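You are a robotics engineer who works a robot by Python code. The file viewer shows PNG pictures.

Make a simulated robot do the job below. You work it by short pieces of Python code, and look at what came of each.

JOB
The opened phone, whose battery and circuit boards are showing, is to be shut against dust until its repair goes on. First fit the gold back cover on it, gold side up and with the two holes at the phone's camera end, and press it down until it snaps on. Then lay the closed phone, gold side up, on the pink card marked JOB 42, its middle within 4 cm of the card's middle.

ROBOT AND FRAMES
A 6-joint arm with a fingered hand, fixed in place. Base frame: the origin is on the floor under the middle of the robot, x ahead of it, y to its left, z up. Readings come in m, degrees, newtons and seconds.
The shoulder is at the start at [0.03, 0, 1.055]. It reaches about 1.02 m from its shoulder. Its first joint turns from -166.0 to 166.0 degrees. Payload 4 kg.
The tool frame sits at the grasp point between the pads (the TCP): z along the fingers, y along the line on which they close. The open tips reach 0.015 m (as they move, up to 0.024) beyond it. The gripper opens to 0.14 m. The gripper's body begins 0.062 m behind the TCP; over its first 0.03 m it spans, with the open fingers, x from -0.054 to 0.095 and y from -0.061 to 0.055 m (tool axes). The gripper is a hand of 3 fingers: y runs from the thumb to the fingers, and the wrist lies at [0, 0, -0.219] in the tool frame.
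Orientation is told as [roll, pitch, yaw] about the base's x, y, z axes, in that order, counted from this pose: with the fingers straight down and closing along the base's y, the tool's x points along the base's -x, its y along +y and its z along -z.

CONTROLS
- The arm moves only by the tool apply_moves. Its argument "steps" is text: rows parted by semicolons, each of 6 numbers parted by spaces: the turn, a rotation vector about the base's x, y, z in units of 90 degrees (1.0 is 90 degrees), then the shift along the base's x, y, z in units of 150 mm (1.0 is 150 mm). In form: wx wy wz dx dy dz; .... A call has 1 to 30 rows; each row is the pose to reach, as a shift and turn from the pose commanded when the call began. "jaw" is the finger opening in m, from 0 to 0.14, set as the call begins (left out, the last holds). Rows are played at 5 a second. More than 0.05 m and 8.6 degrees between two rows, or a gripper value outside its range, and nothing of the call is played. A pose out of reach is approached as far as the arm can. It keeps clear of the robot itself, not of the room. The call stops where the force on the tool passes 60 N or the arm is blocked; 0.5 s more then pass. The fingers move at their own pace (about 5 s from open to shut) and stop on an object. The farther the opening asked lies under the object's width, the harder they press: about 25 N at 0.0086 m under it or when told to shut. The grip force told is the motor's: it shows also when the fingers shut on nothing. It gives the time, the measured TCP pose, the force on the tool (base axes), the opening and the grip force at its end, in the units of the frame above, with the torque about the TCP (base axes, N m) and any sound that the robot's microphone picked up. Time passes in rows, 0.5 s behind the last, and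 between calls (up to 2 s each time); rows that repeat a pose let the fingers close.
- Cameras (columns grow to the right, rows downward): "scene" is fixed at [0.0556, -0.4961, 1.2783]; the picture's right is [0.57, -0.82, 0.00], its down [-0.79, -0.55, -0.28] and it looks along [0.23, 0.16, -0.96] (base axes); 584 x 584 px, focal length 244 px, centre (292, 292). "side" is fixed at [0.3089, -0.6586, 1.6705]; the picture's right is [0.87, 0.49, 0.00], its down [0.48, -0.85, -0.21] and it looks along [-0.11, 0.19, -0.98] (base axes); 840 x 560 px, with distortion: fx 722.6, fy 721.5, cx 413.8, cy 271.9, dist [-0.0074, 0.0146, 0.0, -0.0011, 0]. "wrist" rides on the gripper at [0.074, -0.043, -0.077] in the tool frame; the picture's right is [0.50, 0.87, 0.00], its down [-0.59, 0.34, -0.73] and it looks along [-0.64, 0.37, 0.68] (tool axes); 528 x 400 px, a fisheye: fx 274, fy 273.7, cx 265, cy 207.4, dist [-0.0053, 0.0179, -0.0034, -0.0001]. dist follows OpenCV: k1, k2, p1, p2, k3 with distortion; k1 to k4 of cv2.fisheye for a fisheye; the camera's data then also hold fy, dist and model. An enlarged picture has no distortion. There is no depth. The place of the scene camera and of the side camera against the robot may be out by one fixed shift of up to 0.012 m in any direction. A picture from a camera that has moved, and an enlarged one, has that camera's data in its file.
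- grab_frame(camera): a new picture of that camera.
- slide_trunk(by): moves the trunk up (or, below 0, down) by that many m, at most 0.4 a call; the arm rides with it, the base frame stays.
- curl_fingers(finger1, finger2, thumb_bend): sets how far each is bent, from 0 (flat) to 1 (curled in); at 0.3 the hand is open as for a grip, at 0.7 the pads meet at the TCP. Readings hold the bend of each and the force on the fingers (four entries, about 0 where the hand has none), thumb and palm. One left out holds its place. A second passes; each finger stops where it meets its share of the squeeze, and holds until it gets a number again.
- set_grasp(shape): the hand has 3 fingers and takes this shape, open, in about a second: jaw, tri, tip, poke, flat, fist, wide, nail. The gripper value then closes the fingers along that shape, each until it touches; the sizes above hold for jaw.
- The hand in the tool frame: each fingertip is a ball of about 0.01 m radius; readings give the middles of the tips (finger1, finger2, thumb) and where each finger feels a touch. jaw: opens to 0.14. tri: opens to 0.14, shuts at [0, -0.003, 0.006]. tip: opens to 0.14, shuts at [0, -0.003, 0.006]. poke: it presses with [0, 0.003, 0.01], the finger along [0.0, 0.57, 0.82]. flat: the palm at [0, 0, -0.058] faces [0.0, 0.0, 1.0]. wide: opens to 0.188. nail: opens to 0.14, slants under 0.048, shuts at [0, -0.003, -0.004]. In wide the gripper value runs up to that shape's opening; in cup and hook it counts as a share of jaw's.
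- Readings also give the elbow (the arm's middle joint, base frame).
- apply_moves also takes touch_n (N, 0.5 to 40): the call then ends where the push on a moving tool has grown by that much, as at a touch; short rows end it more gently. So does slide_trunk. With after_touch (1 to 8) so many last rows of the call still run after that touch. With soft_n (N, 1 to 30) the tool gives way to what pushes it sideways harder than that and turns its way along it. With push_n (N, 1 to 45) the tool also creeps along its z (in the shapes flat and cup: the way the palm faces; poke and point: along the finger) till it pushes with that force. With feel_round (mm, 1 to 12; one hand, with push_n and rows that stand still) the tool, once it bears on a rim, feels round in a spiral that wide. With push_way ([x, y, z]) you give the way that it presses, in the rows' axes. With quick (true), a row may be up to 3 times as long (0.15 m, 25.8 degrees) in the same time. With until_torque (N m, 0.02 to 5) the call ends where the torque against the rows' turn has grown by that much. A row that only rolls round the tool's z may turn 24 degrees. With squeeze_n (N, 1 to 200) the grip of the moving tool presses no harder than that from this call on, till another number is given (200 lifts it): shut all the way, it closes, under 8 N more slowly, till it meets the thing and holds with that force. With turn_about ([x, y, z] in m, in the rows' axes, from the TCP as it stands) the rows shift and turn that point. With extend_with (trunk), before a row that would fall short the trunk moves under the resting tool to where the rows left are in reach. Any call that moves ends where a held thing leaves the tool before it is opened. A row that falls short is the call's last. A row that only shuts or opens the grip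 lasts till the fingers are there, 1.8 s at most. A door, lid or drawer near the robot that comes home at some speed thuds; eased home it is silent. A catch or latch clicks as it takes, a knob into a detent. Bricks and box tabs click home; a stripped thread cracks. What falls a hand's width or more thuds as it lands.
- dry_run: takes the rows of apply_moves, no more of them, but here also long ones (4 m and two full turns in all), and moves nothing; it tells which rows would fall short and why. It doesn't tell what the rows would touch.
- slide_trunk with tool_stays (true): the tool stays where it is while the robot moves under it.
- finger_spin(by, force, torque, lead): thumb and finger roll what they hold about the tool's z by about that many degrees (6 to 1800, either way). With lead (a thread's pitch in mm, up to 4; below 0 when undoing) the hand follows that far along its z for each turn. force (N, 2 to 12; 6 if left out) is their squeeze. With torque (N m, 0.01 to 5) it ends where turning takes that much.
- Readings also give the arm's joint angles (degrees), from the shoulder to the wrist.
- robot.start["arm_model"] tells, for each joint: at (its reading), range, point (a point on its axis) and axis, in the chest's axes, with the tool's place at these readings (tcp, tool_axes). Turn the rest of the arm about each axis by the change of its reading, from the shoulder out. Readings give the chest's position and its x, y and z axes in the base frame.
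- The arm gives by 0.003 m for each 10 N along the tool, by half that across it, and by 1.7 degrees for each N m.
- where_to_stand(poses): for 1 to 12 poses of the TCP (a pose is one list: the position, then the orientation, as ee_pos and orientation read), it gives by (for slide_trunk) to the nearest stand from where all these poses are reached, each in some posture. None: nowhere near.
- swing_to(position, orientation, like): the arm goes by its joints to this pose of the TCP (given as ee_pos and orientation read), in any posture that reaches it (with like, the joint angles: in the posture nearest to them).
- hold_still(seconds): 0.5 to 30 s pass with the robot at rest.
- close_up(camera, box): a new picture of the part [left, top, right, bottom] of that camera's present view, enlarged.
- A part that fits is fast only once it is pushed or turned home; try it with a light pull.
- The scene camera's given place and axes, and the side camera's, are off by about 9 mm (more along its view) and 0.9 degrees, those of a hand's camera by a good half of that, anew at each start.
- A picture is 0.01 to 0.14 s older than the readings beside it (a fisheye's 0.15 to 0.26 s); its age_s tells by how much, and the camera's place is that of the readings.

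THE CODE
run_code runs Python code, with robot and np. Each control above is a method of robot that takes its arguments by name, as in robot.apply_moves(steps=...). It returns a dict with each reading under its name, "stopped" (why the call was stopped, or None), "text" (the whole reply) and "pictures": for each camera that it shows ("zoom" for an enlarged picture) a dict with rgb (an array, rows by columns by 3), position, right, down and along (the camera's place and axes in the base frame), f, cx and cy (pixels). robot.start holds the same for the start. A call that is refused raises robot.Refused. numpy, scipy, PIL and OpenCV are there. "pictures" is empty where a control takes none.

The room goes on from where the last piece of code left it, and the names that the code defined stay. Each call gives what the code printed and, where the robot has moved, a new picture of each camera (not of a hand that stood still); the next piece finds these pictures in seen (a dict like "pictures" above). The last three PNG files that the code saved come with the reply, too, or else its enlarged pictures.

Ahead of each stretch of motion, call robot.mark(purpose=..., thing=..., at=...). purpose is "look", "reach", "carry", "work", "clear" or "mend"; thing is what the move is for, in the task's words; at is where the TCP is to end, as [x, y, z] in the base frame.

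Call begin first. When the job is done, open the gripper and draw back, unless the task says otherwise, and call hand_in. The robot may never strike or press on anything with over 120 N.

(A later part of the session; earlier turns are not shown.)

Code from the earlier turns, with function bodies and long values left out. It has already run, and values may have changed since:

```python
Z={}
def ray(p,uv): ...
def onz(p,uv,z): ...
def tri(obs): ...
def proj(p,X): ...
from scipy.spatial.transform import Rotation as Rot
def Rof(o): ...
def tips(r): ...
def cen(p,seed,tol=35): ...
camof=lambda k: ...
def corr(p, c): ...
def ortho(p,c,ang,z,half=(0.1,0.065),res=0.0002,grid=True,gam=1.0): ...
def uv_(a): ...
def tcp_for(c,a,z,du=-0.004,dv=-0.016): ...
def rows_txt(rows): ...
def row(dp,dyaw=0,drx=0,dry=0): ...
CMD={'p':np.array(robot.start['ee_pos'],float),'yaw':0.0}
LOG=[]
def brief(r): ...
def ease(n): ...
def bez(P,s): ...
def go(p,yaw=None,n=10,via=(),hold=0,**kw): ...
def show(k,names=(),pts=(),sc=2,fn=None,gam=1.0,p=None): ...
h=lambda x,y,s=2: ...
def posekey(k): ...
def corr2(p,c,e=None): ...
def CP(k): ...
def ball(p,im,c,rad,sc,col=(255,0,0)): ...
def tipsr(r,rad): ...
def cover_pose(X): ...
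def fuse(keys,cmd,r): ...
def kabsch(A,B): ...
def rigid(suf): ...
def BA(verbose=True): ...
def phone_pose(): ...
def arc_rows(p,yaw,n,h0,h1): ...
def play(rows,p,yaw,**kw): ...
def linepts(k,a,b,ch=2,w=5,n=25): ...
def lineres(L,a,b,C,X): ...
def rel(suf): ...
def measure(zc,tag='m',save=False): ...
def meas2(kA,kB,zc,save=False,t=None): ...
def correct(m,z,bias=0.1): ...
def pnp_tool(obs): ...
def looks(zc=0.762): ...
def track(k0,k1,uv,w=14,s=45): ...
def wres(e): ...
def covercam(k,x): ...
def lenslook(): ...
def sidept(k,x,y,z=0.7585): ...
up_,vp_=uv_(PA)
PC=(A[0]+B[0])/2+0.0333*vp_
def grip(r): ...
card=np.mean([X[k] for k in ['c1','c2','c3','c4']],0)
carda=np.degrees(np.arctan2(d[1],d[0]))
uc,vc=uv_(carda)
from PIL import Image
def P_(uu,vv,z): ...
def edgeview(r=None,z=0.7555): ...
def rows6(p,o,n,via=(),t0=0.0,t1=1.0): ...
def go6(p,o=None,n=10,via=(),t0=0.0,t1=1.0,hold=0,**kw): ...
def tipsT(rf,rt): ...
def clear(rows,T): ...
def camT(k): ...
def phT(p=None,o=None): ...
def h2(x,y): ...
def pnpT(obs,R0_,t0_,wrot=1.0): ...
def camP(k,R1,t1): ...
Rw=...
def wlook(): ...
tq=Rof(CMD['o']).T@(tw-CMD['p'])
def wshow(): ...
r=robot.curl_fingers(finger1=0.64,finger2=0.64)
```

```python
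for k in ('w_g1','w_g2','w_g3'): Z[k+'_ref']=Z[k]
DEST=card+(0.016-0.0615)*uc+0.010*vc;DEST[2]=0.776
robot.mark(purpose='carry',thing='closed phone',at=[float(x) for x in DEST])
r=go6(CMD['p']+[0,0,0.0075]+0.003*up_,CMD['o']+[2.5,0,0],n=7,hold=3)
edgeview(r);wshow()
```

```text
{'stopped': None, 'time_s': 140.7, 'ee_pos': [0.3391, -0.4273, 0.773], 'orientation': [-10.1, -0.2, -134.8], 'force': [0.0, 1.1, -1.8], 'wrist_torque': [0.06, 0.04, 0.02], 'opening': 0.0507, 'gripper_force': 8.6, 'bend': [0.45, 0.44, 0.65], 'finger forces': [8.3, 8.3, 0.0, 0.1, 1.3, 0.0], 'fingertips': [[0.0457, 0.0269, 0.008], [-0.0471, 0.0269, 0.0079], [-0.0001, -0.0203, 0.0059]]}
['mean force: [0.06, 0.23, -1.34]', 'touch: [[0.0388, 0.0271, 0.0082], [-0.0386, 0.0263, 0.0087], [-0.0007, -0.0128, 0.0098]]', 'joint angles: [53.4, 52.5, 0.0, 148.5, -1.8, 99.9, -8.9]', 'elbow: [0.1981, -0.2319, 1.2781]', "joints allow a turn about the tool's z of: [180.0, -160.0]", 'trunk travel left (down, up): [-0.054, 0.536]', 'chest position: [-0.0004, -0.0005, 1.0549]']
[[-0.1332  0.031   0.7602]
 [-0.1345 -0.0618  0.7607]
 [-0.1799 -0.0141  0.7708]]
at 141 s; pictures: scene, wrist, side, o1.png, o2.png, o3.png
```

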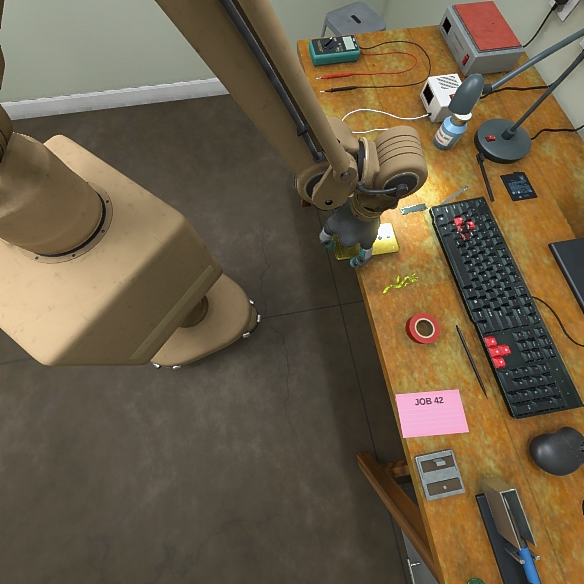

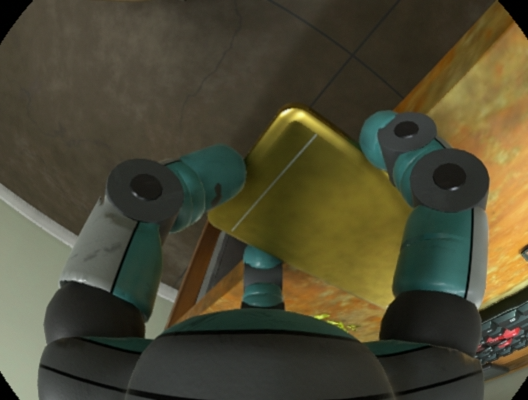

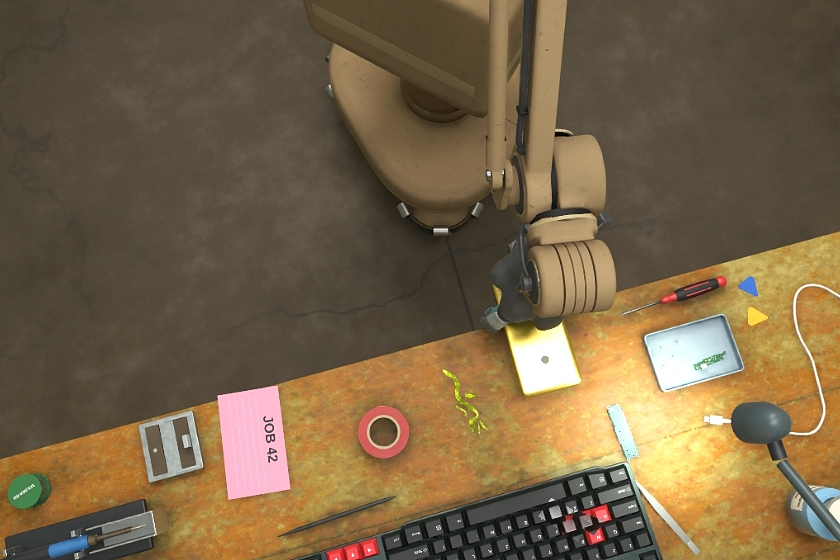

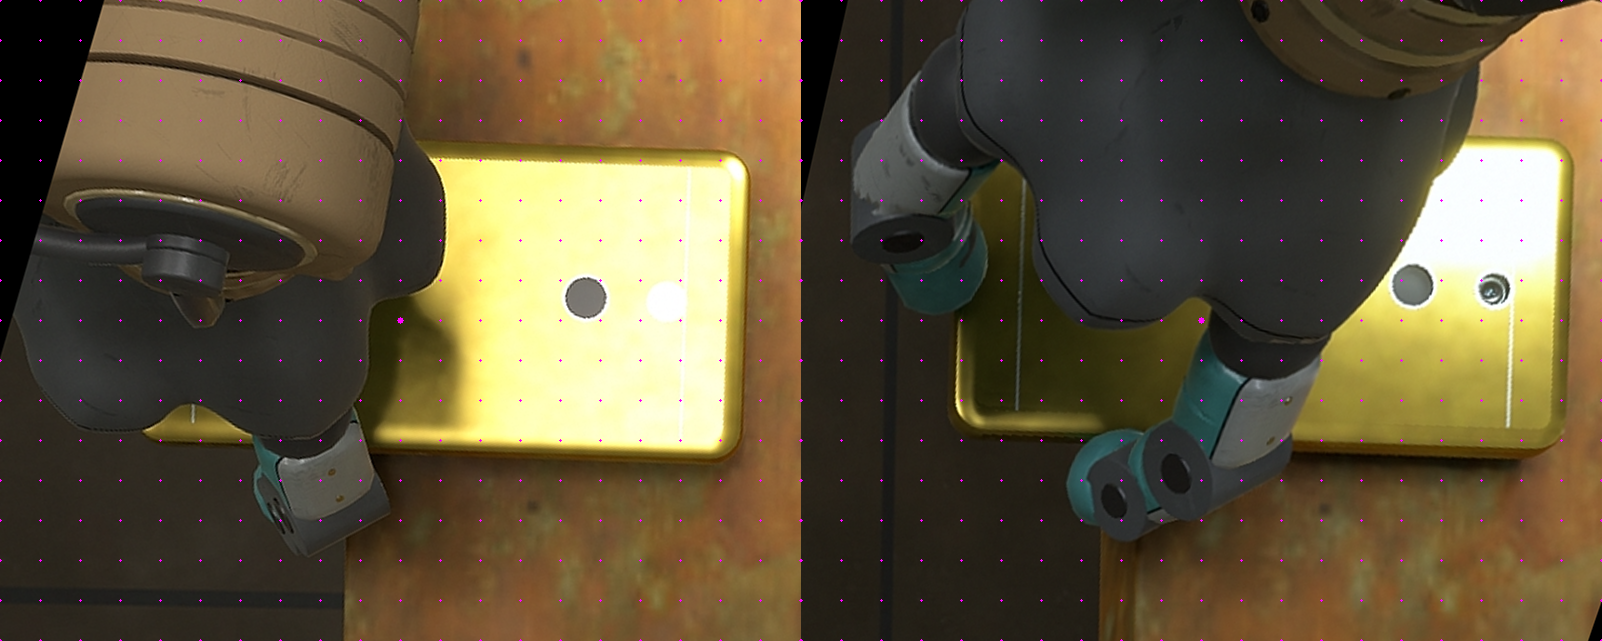

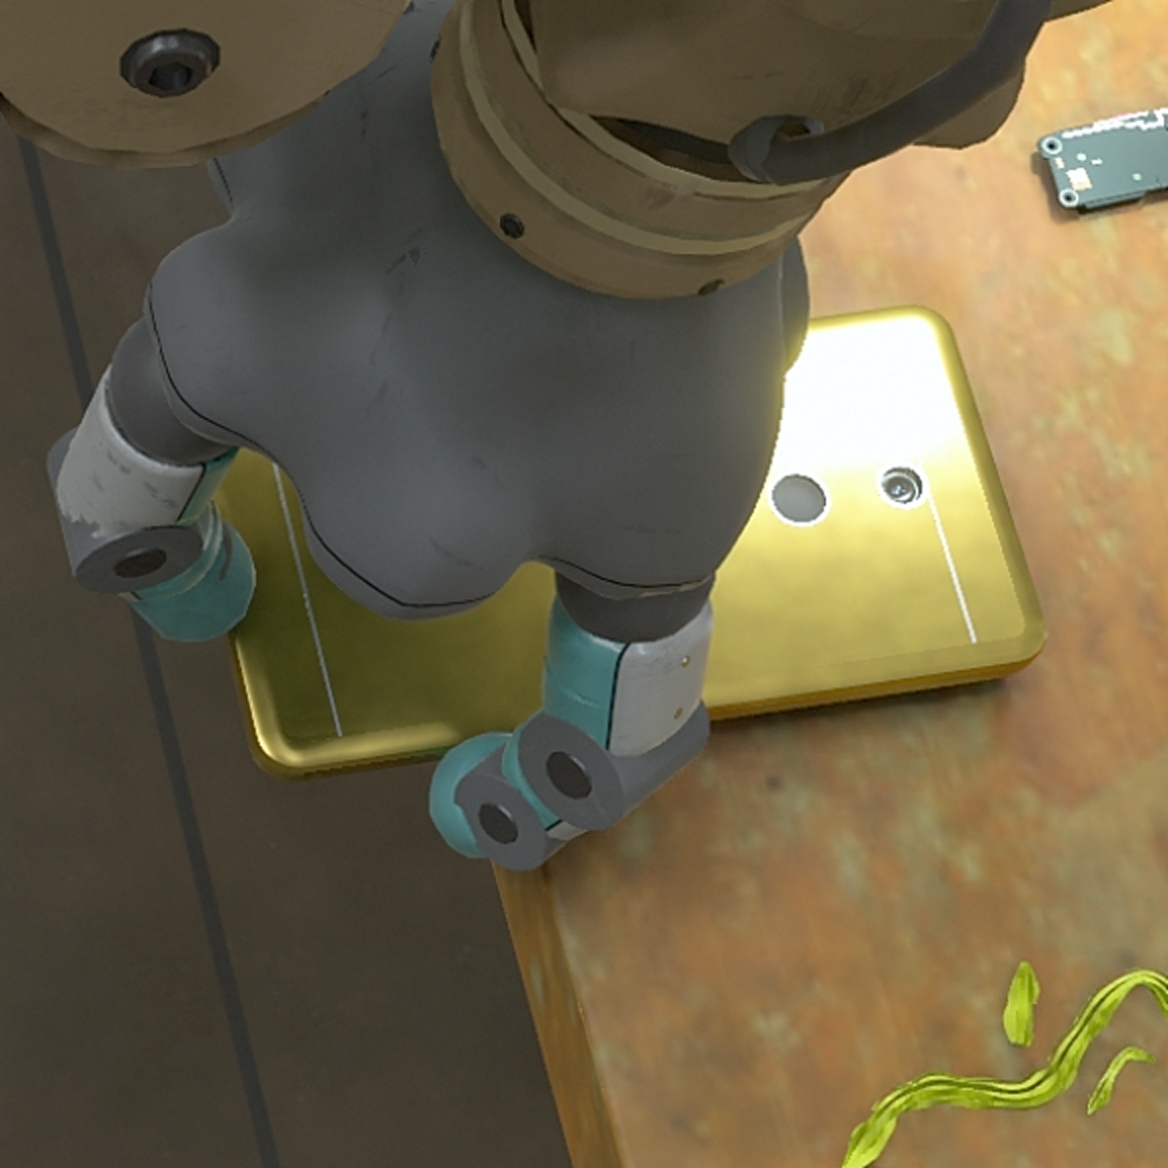

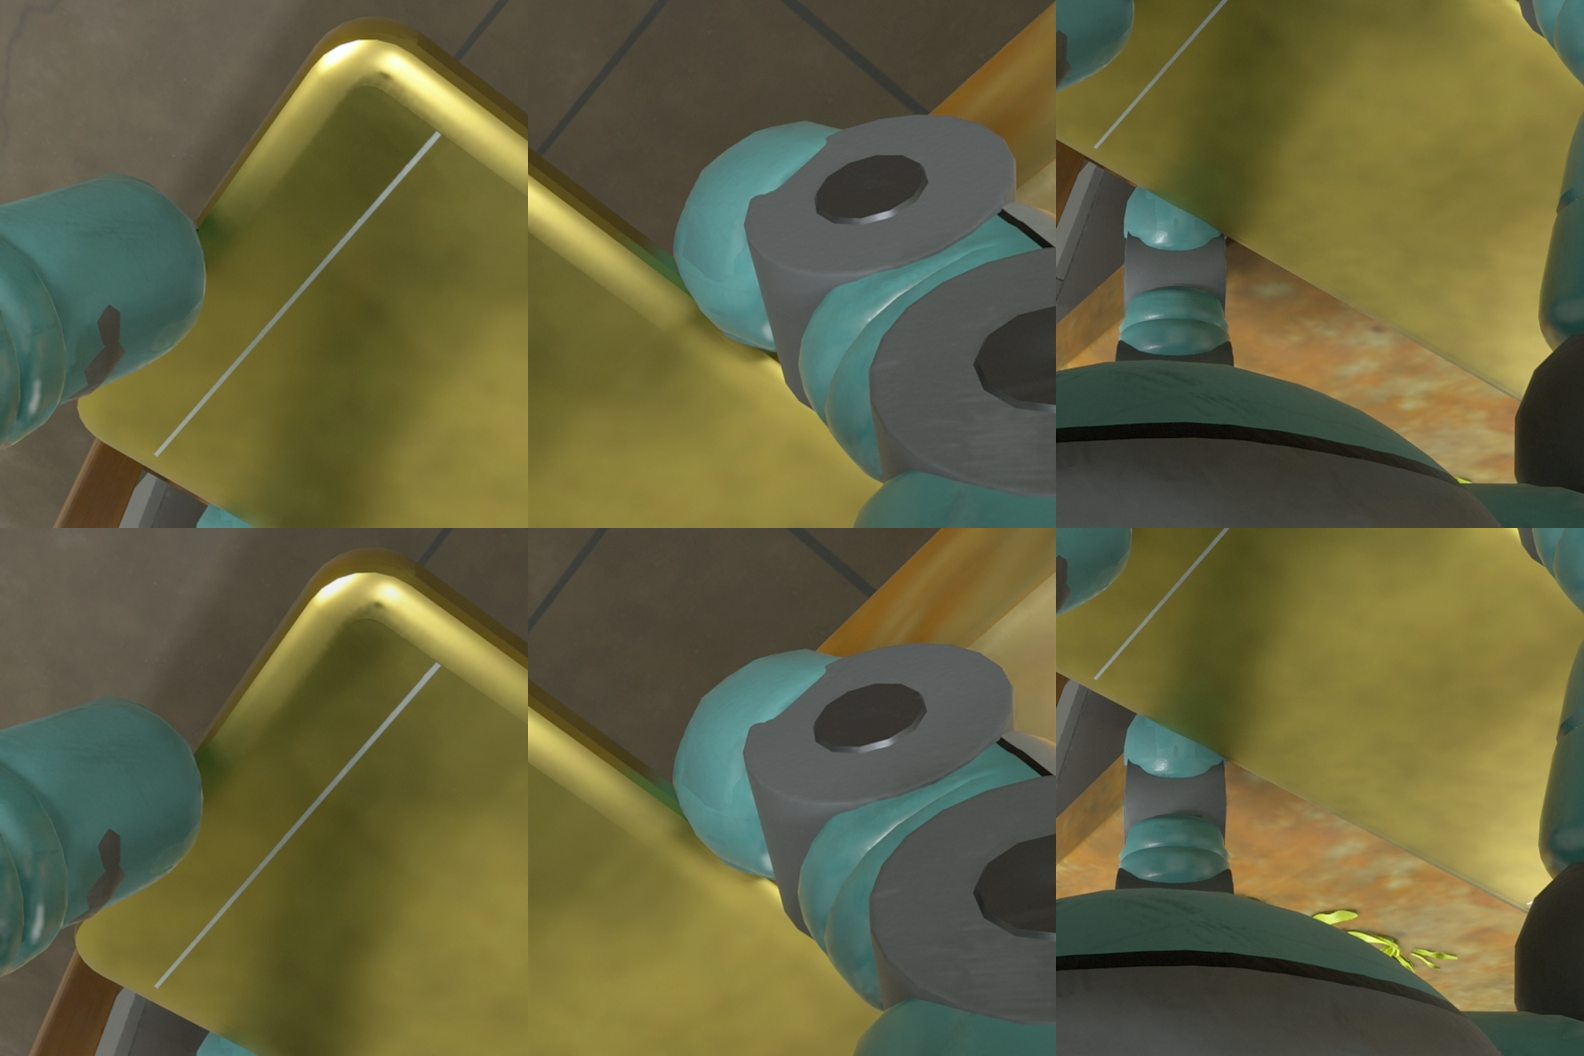

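```python
def mj(t,a,b):
    t=np.clip((t-a)/(b-a),0,1);return 0.5-0.5*np.cos(np.pi*t)
DEST=card+(0.017-0.0603)*uc+0.003*vc;DEST[2]=0.7745
hov=DEST.copy();hov[2]=0.786
od=CMD['o']+[0,0,-4.8]
p0=CMD['p'].copy();d=hov-p0;du,dv=d@up_,d@vp_;n=30;rows=[];Rs=Rof(CMD['o']);zc=0.805
for i in range(1,n+1):
    t=i/n
    p=p0+up_*du*mj(t,0.08,0.55)+vp_*dv*mj(t,0.06,1.0);p[2]=p0[2]+(zc-p0[2])*mj(t,0,0.28)+(hov[2]-zc)*mj(t,0.76,1)
    rv=np.degrees(Rot.from_matrix(Rof(CMD['o']+(od-CMD['o'])*mj(t,0.2,0.9))@Rs.T).as_rotvec())
    rows.append(list(rv/90)+list((p-p0)/0.15))
print(np.array([[(np.array(w[3:])*0.15+p0-PC)@a for a in (up_,vp_)]+[w[5]*0.15+p0[2]] for w in rows]).round(3).T)
dr=robot.dry_run(steps=rows_txt(rows));print(dr['text'])
dr2=robot.dry_run(steps=rows_txt(rows[2::3]+rows6(DEST-[0,0,0.002],od+[-4,0,0],1)));print(dr2['text'])
robot.mark(purpose='carry',thing='closed phone',at=[float(x) for x in DEST])
r=robot.curl_fingers(thumb_bend=0.675);LOG.append(r);brief(r)
ff=r['finger forces']
ok='every row is in reach' in dr['text'] and min(ff[:2])>7 and 0.9<ff[4]<4.5 and not r['stopped']
if ok:
    r=robot.apply_moves(steps=rows_txt(rows));LOG.append(r);brief(r)
    CMD['p']=hov.copy() if not r['stopped'] else np.array(r['ee_pos']);CMD['o']=od.copy()
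def cardview(r=None,z=0.7526):
    if r is not None: print(np.array([((t-card)@uc,(t-card)@vc,t[2]) for t in tips(r)]))
    Z['s_e2']=robot.close_up(camera='side',box=[150,345,340,535])['pictures']['zoom']
    Z['c_e4']=robot.close_up(camera='scene',box=[375,360,505,480])['pictures']['zoom']
    a=ortho(CP('s_e2'),card,carda,z,half=(0.11,0.10),res=0.0003)
    b=ortho(CP('c_e4'),card,carda,z,half=(0.11,0.10),res=0.0003)
    Image.fromarray(np.hstack([a,b])).save('o1.png')
    show('c_e4',gam=0.7,fn='o2.png')
cardview(r);wshow()
```

```text
[[-0.16  -0.16  -0.16  -0.159 -0.156 -0.153 -0.149 -0.144 -0.138 -0.133 -0.127 -0.122 -0.118 -0.115 -0.112 -0.111 -0.111 -0.111 -0.111 -0.111 -0.111
  -0.111 -0.111 -0.111 -0.111 -0.111 -0.111 -0.111 -0.111 -0.111]
 [-0.013 -0.013 -0.015 -0.019 -0.025 -0.033 -0.044 -0.056 -0.07  -0.085 -0.103 -0.121 -0.14  -0.16  -0.18  -0.201 -0.221 -0.242 -0.262 -0.281 -0.299
  -0.315 -0.331 -0.344 -0.356 -0.366 -0.374 -0.38  -0.383 -0.384]
 [ 0.774  0.777  0.782  0.788  0.794  0.799  0.803  0.805  0.805  0.805  0.805  0.805  0.805  0.805  0.805  0.805  0.805  0.805  0.805  0.805  0.805
   0.805  0.805  0.804  0.801  0.797  0.793  0.789  0.787  0.786]]
every row is in reach
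fingertips at the last pose, as now bent (base frame): [[0.168, -0.717, 0.774], [0.098, -0.777, 0.775], [0.103, -0.712, 0.785]]
every row is in reach
fingertips at the last pose, as now bent (base frame): [[0.168, -0.716, 0.759], [0.097, -0.777, 0.76], [0.103, -0.712, 0.773]]
{'stopped': None, 'time_s': 141.7, 'ee_pos': [0.3391, -0.4273, 0.773], 'orientation': [-10.1, -0.2, -134.8], 'force': [0.3, 1.5, -2.3], 'wrist_torque': [0.03, 0.09, 0.02], 'opening': 0.0455, 'gripper_force': 10.4, 'bend': [0.45, 0.44, 0.68], 'finger forces': [7.7, 7.5, 0.0, 0.0, 4.6, 0.1], 'fingertips': [[0.0457, 0.0269, 0.008], [-0.0471, 0.0269, 0.0079], [-0.0002, -0.0117, 0.0049]]}
['mean force: [0.09, 0.21, -1.35]', 'touch: [[0.0391, 0.027, 0.0083], [-0.0386, 0.0265, 0.0088], [-0.0043, -0.0105, 0.0162]]', 'joint angles: [53.4, 52.5, 0.0, 148.5, -1.7, 99.9, -8.9]', 'elbow: [0.1981, -0.2319, 1.2781]', 'trunk travel left (down, up): [-0.054, 0.536]', 'chest position: [-0.0004, -0.0005, 1.0549]']
[[-0.1149  0.4125  0.7602]
 [-0.1051  0.3202  0.7607]
 [-0.1473  0.363   0.7702]]
at 142 s; pictures: scene, wrist, side, o1.png, o2.png, o3.png
```

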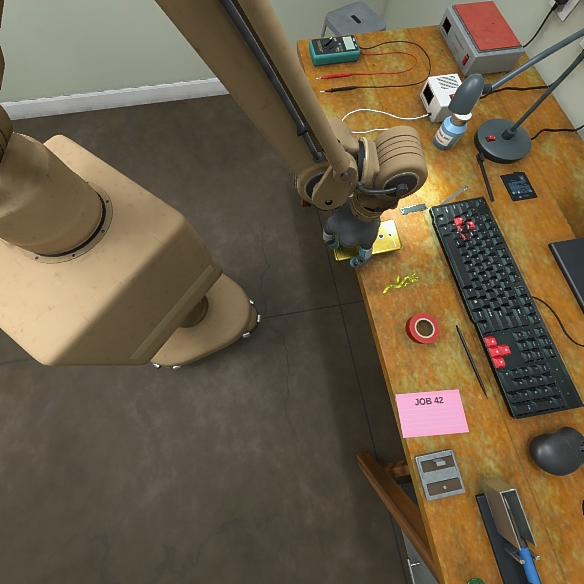

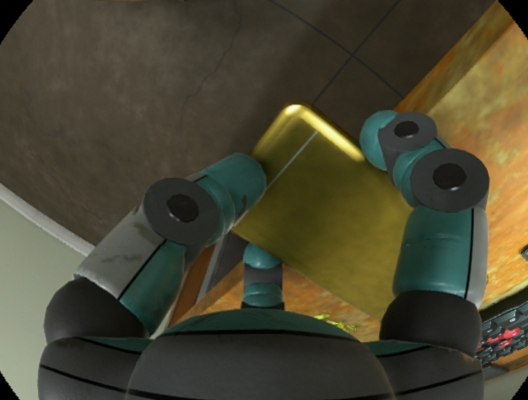

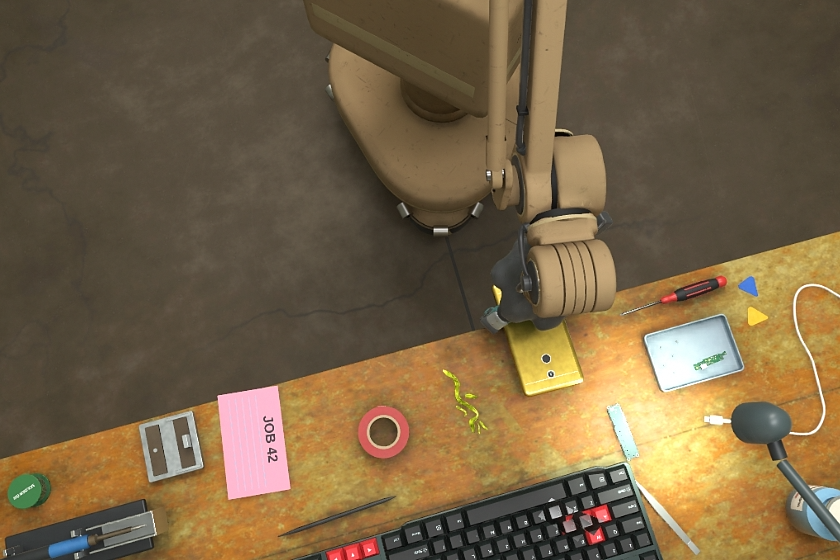

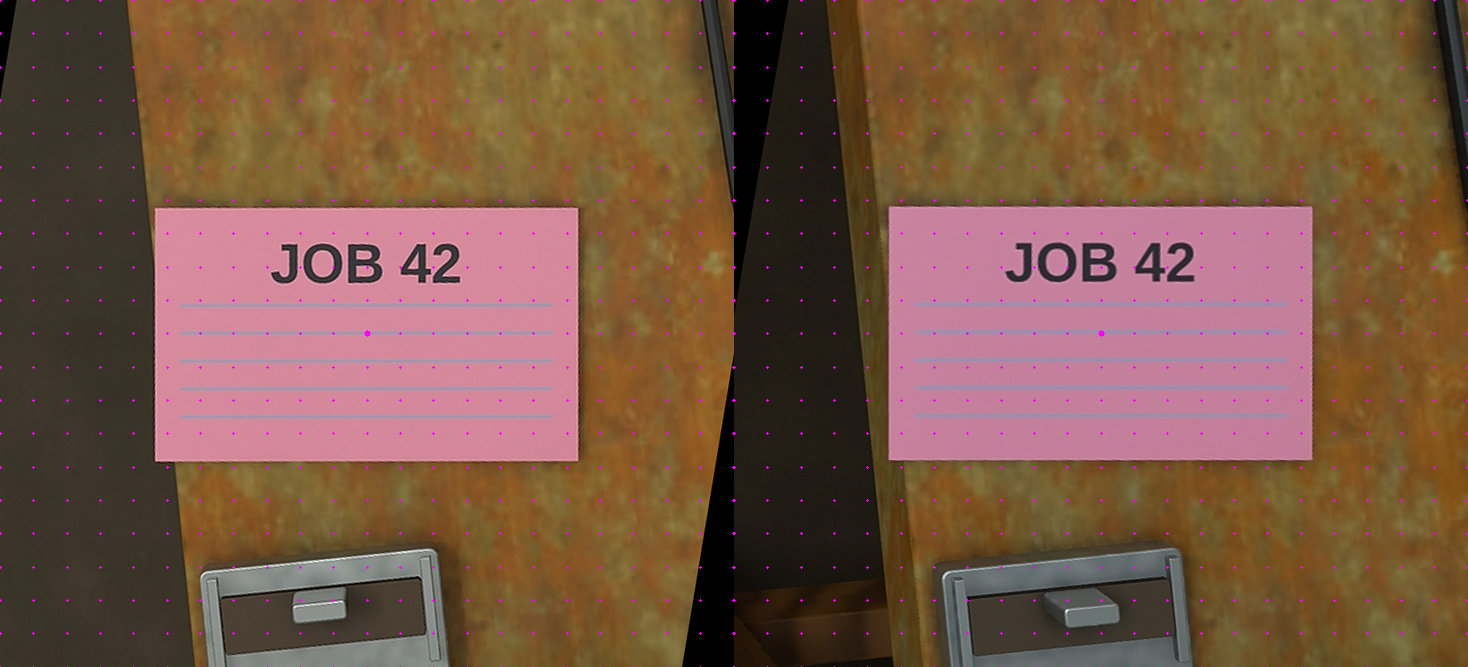

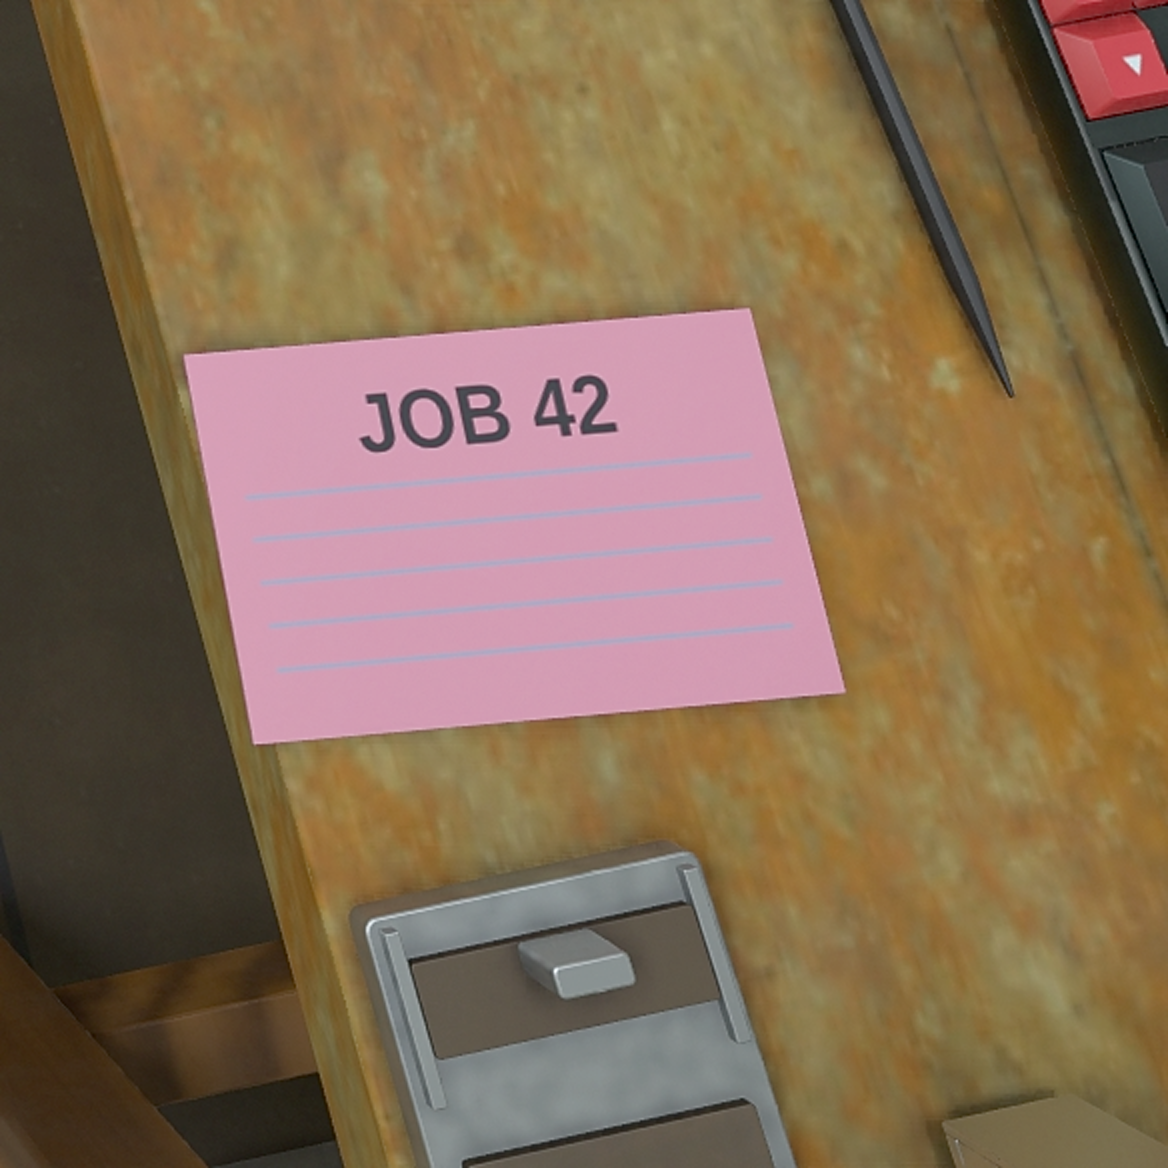

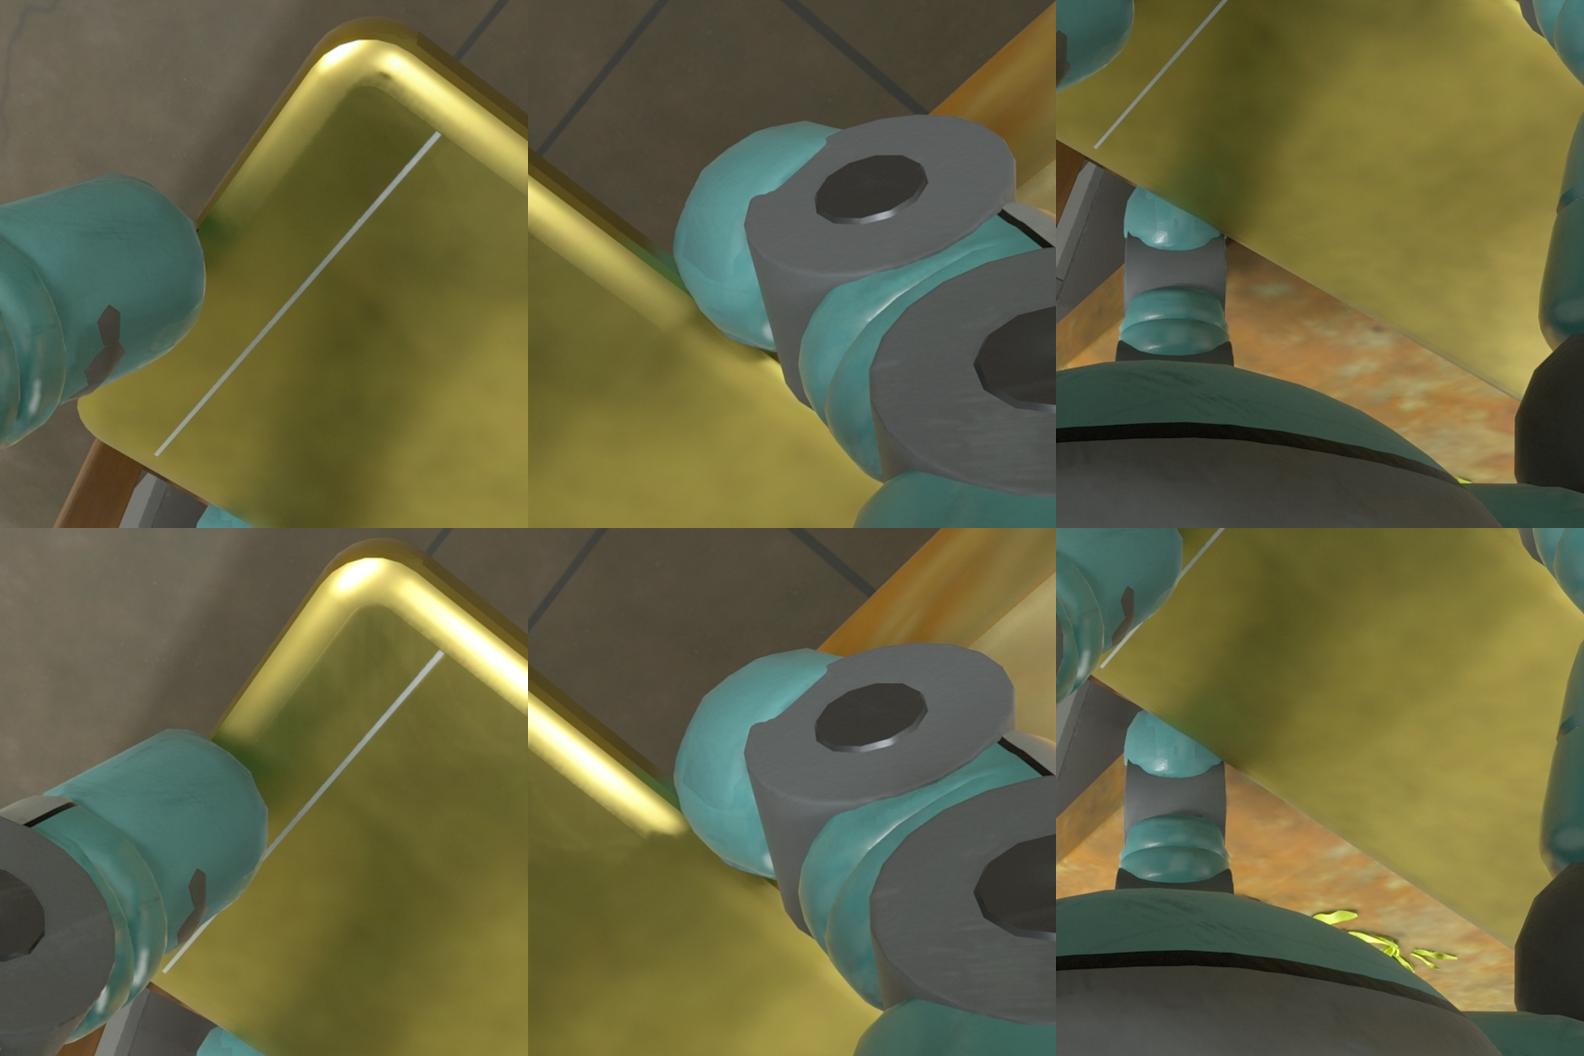

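```python
edgeview(r)
show('w_g1',p=camT('w_g1'),gam=0.7)
```

```text
[[-0.1332  0.031   0.7602]
 [-0.1345 -0.0618  0.7607]
 [-0.1713 -0.0143  0.7702]]
at 142 s; pictures: o1.png, o2.png, w_g1.png
```

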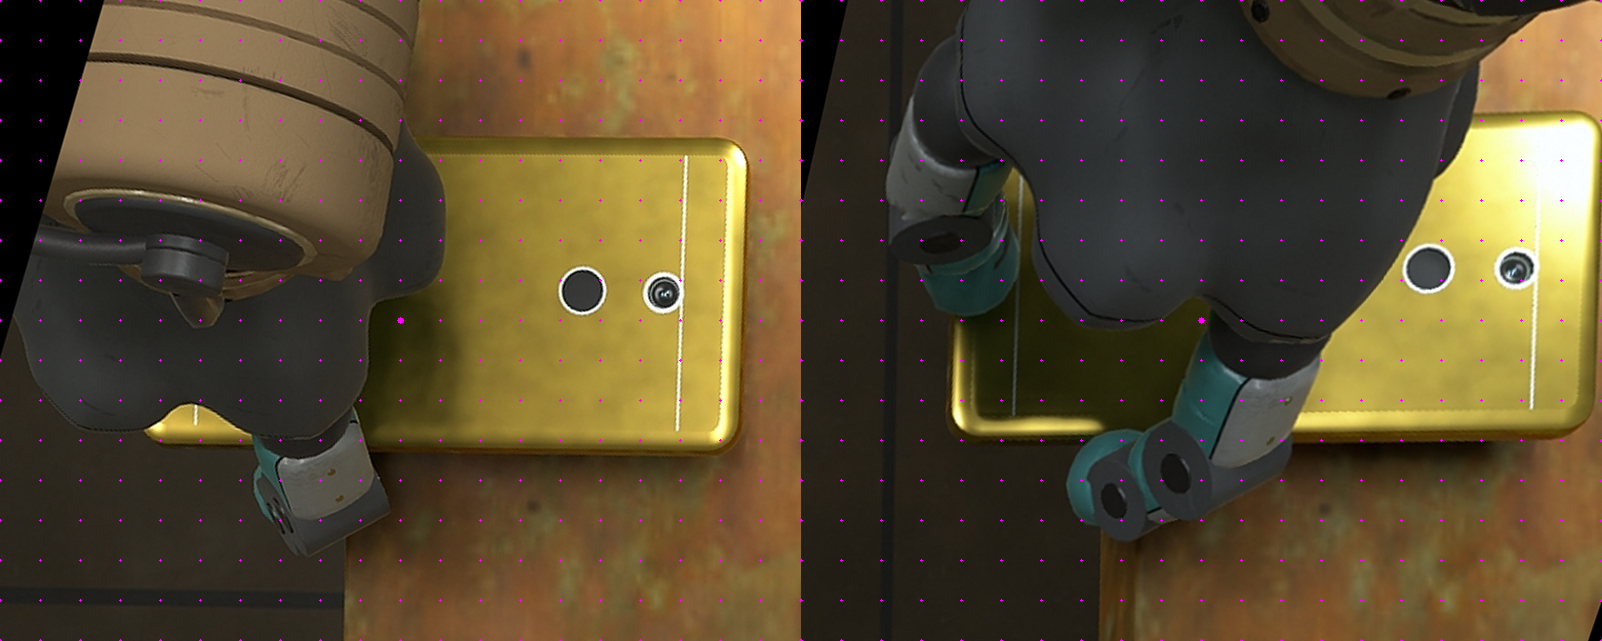

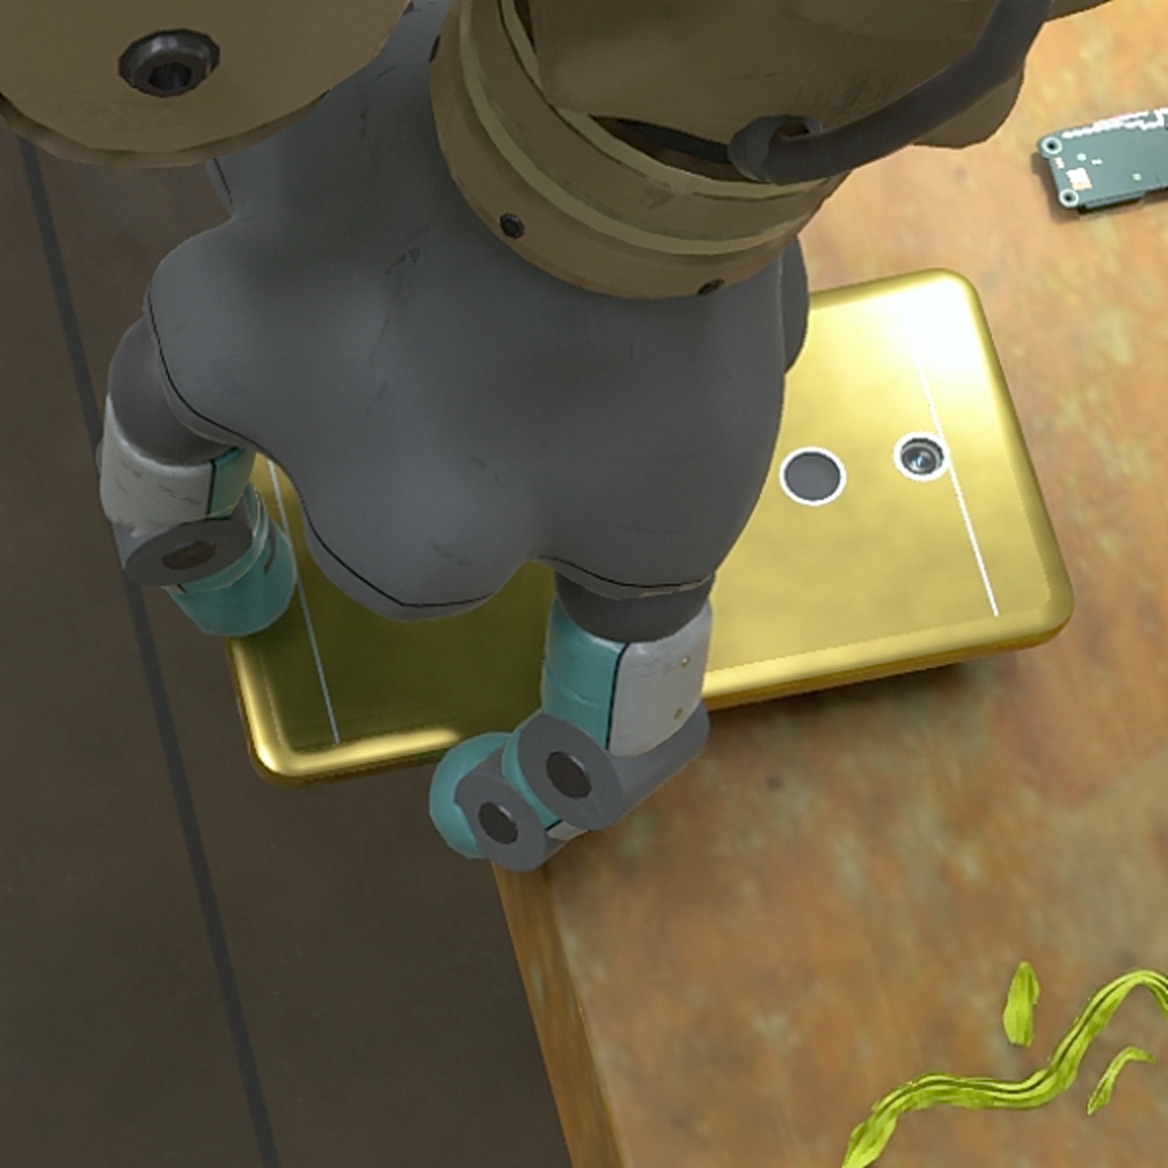

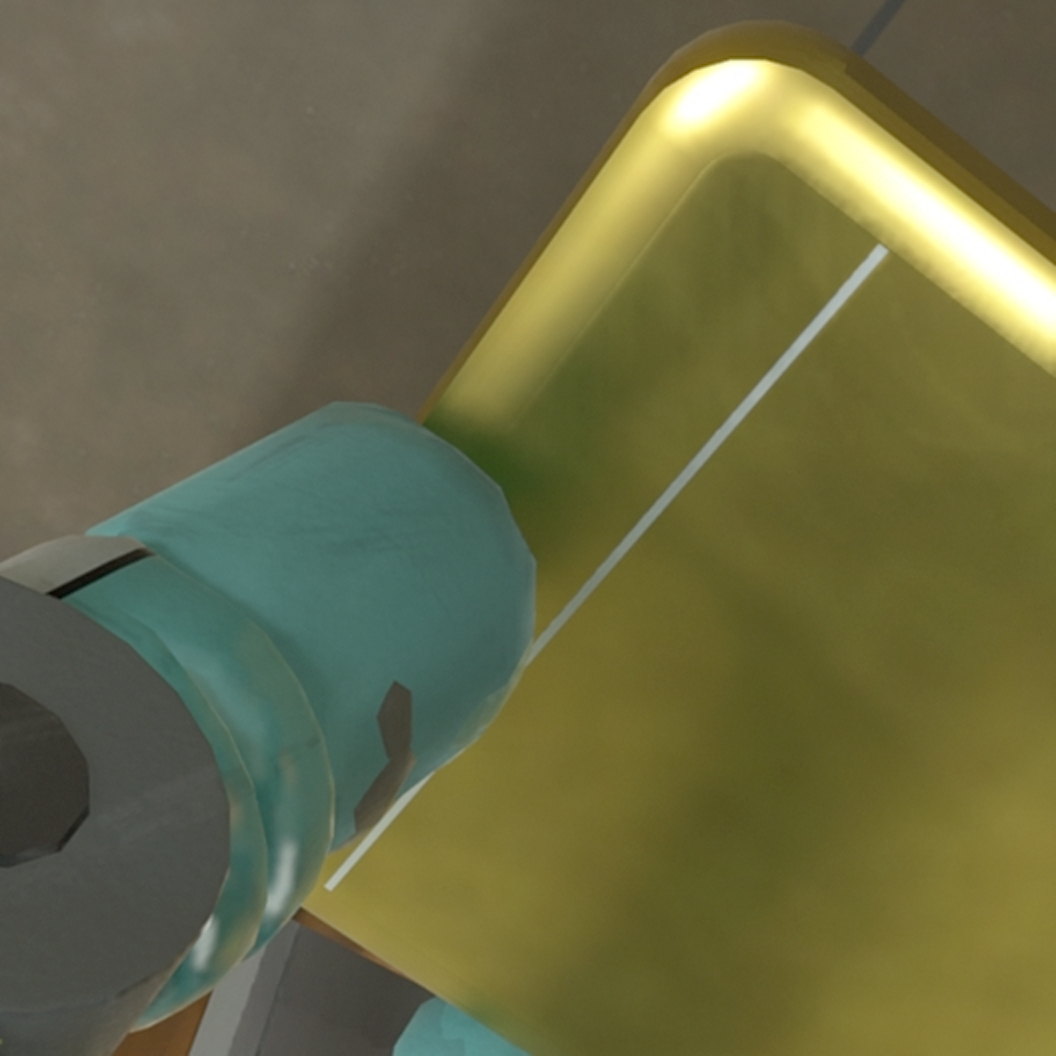

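```python
cc=P_(-0.11,-0.02,0.7555)
def otri(a,b):
    A=cc+(a[0]*0.00025-0.10)*up_+(0.08-a[1]*0.00025)*vp_;B=cc+((b[0]-801)*0.00025-0.10)*up_+(0.08-b[1]*0.00025)*vp_
    return tri([(CP('s_e1'),proj(CP('s_e1'),A)[0]),(CP('c_e3'),proj(CP('c_e3'),B)[0])])
for nm,S in (('desk',[((577,304),(1388,299)),((189,430),(998,425)),((657,308),(1468,302))]),('lift',[((586,297),(1412.5,285)),((193,422),(1017,410)),((666,301),(1493,290))]),('now',[((582.5,290.5),(1428.5,268)),((195.5,425),(1013.5,415)),((663,293),(1515.5,267))])):
    Q=[otri(*s)[0] for s in S]
    print(nm,[( round((q-PC)@up_,4),round((q-PC)@vp_,4),round(q[2],4)) for q in Q],np.degrees(np.arcsin((Q[2][2]-Q[1][2])/0.1157)), 'z at pads',Q[1][2]+(Q[2][2]-Q[1][2])*24/115.7)
pit=np.degrees(np.arcsin((Q[2][2]-Q[1][2])/0.1157))
Rq=Rof(CMD['o']).T@Rw@Rot.from_euler('zy',[-0.5,-pit],degrees=True).as_matrix()
R3,t3=pnpT([('l2a','w_g1',h2(883,248)),('l2b','w_g1',h2(327,889))],Rq,tq,50)
print(((np.array(r['fingertips'])-t3)@R3*1000).round(1)); print(((np.array([-0.0043,-0.0105,0.0162])-t3)@R3*1000).round(1))
```

```text
desk [(np.float64(-0.0655), np.float64(-0.0169), np.float64(0.7601)), (np.float64(-0.1621), np.float64(-0.0482), np.float64(0.76)), (np.float64(-0.0457), np.float64(-0.0178), np.float64(0.7602))] 0.05964279485252475 z at pads 0.7600664043120524
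lift [(np.float64(-0.063), np.float64(-0.0166), np.float64(0.767)), (np.float64(-0.1599), np.float64(-0.0475), np.float64(0.7679)), (np.float64(-0.0432), np.float64(-0.0176), np.float64(0.7668))] -0.5368828115627343 z at pads 0.7676293945293241
now [(np.float64(-0.0635), np.float64(-0.0166), np.float64(0.7757)), (np.float64(-0.1598), np.float64(-0.0477), np.float64(0.7649)), (np.float64(-0.0438), np.float64(-0.0176), np.float64(0.7779))] 6.4545442032636835 z at pads 0.767601638876623
rot [ 0.0014 -0.     -0.0078] t [ 0.2995 59.911  -6.9132] res [-1.4 -1.2  2.   1.7  0.1 -0.  -0.4] TCP in phone [-59.4529  -0.7796  10.0973]
[[-36.2  45.1  -5. ]
 [-35.5 -47.7  -5.1]
 [-72.1  -1.1   8.7]]
[-74.   -5.2  -2.5]
at 142 s; pictures: none, as the robot has not moved
```

```python
for k in ('w_g1','w_g2','w_g3'): Z[k+'_ref']=Z[k]
DEST[2]=0.7765
od=CMD['o']+[-4.5,0,-4.8]
rows=[];zc=0.807
for i in range(1,n+1):
    t=i/n
    p=p0+up_*du*mj(t,0.08,0.50)+vp_*dv*mj(t,0.06,1.0);p[2]=p0[2]+(zc-p0[2])*mj(t,0,0.28)+(hov[2]-zc)*mj(t,0.76,1)
    rv=np.degrees(Rot.from_matrix(Rof(CMD['o']+(od-CMD['o'])*mj(t,0.2,0.95))@Rs.T).as_rotvec())
    rows.append(list(rv/90)+list((p-p0)/0.15))
dr=robot.dry_run(steps=rows_txt(rows));print(dr['text'])
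if 'every row is in reach' in dr['text']:
    robot.mark(purpose='carry',thing='closed phone',at=[float(x) for x in DEST])
    r=robot.apply_moves(steps=rows_txt(rows));LOG.append(r);brief(r)
    CMD['p']=hov.copy() if not r['stopped'] else np.array(r['ee_pos']);CMD['o']=od.copy()
    cardview(r);wshow()
```

```text
every row is in reach
fingertips at the last pose, as now bent (base frame): [[0.168, -0.716, 0.772], [0.097, -0.777, 0.773], [0.109, -0.718, 0.785]]
{'stopped': None, 'time_s': 148.2, 'ee_pos': [0.1173, -0.7279, 0.7865], 'orientation': [-14.3, -0.3, -139.2], 'force': [0.6, 0.0, -0.6], 'wrist_torque': [0.05, 0.05, 0.0], 'opening': 0.0456, 'gripper_force': 9.7, 'bend': [0.45, 0.44, 0.68], 'finger forces': [7.7, 7.3, 0.0, 0.1, 4.7, 0.0], 'fingertips': [[0.0457, 0.0269, 0.008], [-0.0471, 0.0269, 0.0079], [-0.0002, -0.0117, 0.0049]]}
['touch: [[0.0394, 0.0272, 0.0075], [-0.0385, 0.0265, 0.0078], [-0.0036, -0.011, 0.0164]]', 'joint angles: [80.9, 81.6, 0.0, 108.9, -7.9, 102.1, -32.4]', 'elbow: [0.0873, -0.3541, 1.1118]', "joints allow a turn about the tool's z of: [200.0, -140.0]", 'trunk travel left (down, up): [-0.054, 0.536]', 'chest position: [-0.0006, -0.0007, 1.0549]']
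[[-0.0194  0.0489  0.7719]
 [-0.0167 -0.0438  0.7724]
 [-0.0547  0.0021  0.7846]]
at 148 s; pictures: scene, wrist, side, o1.png, o2.png, o3.png
```

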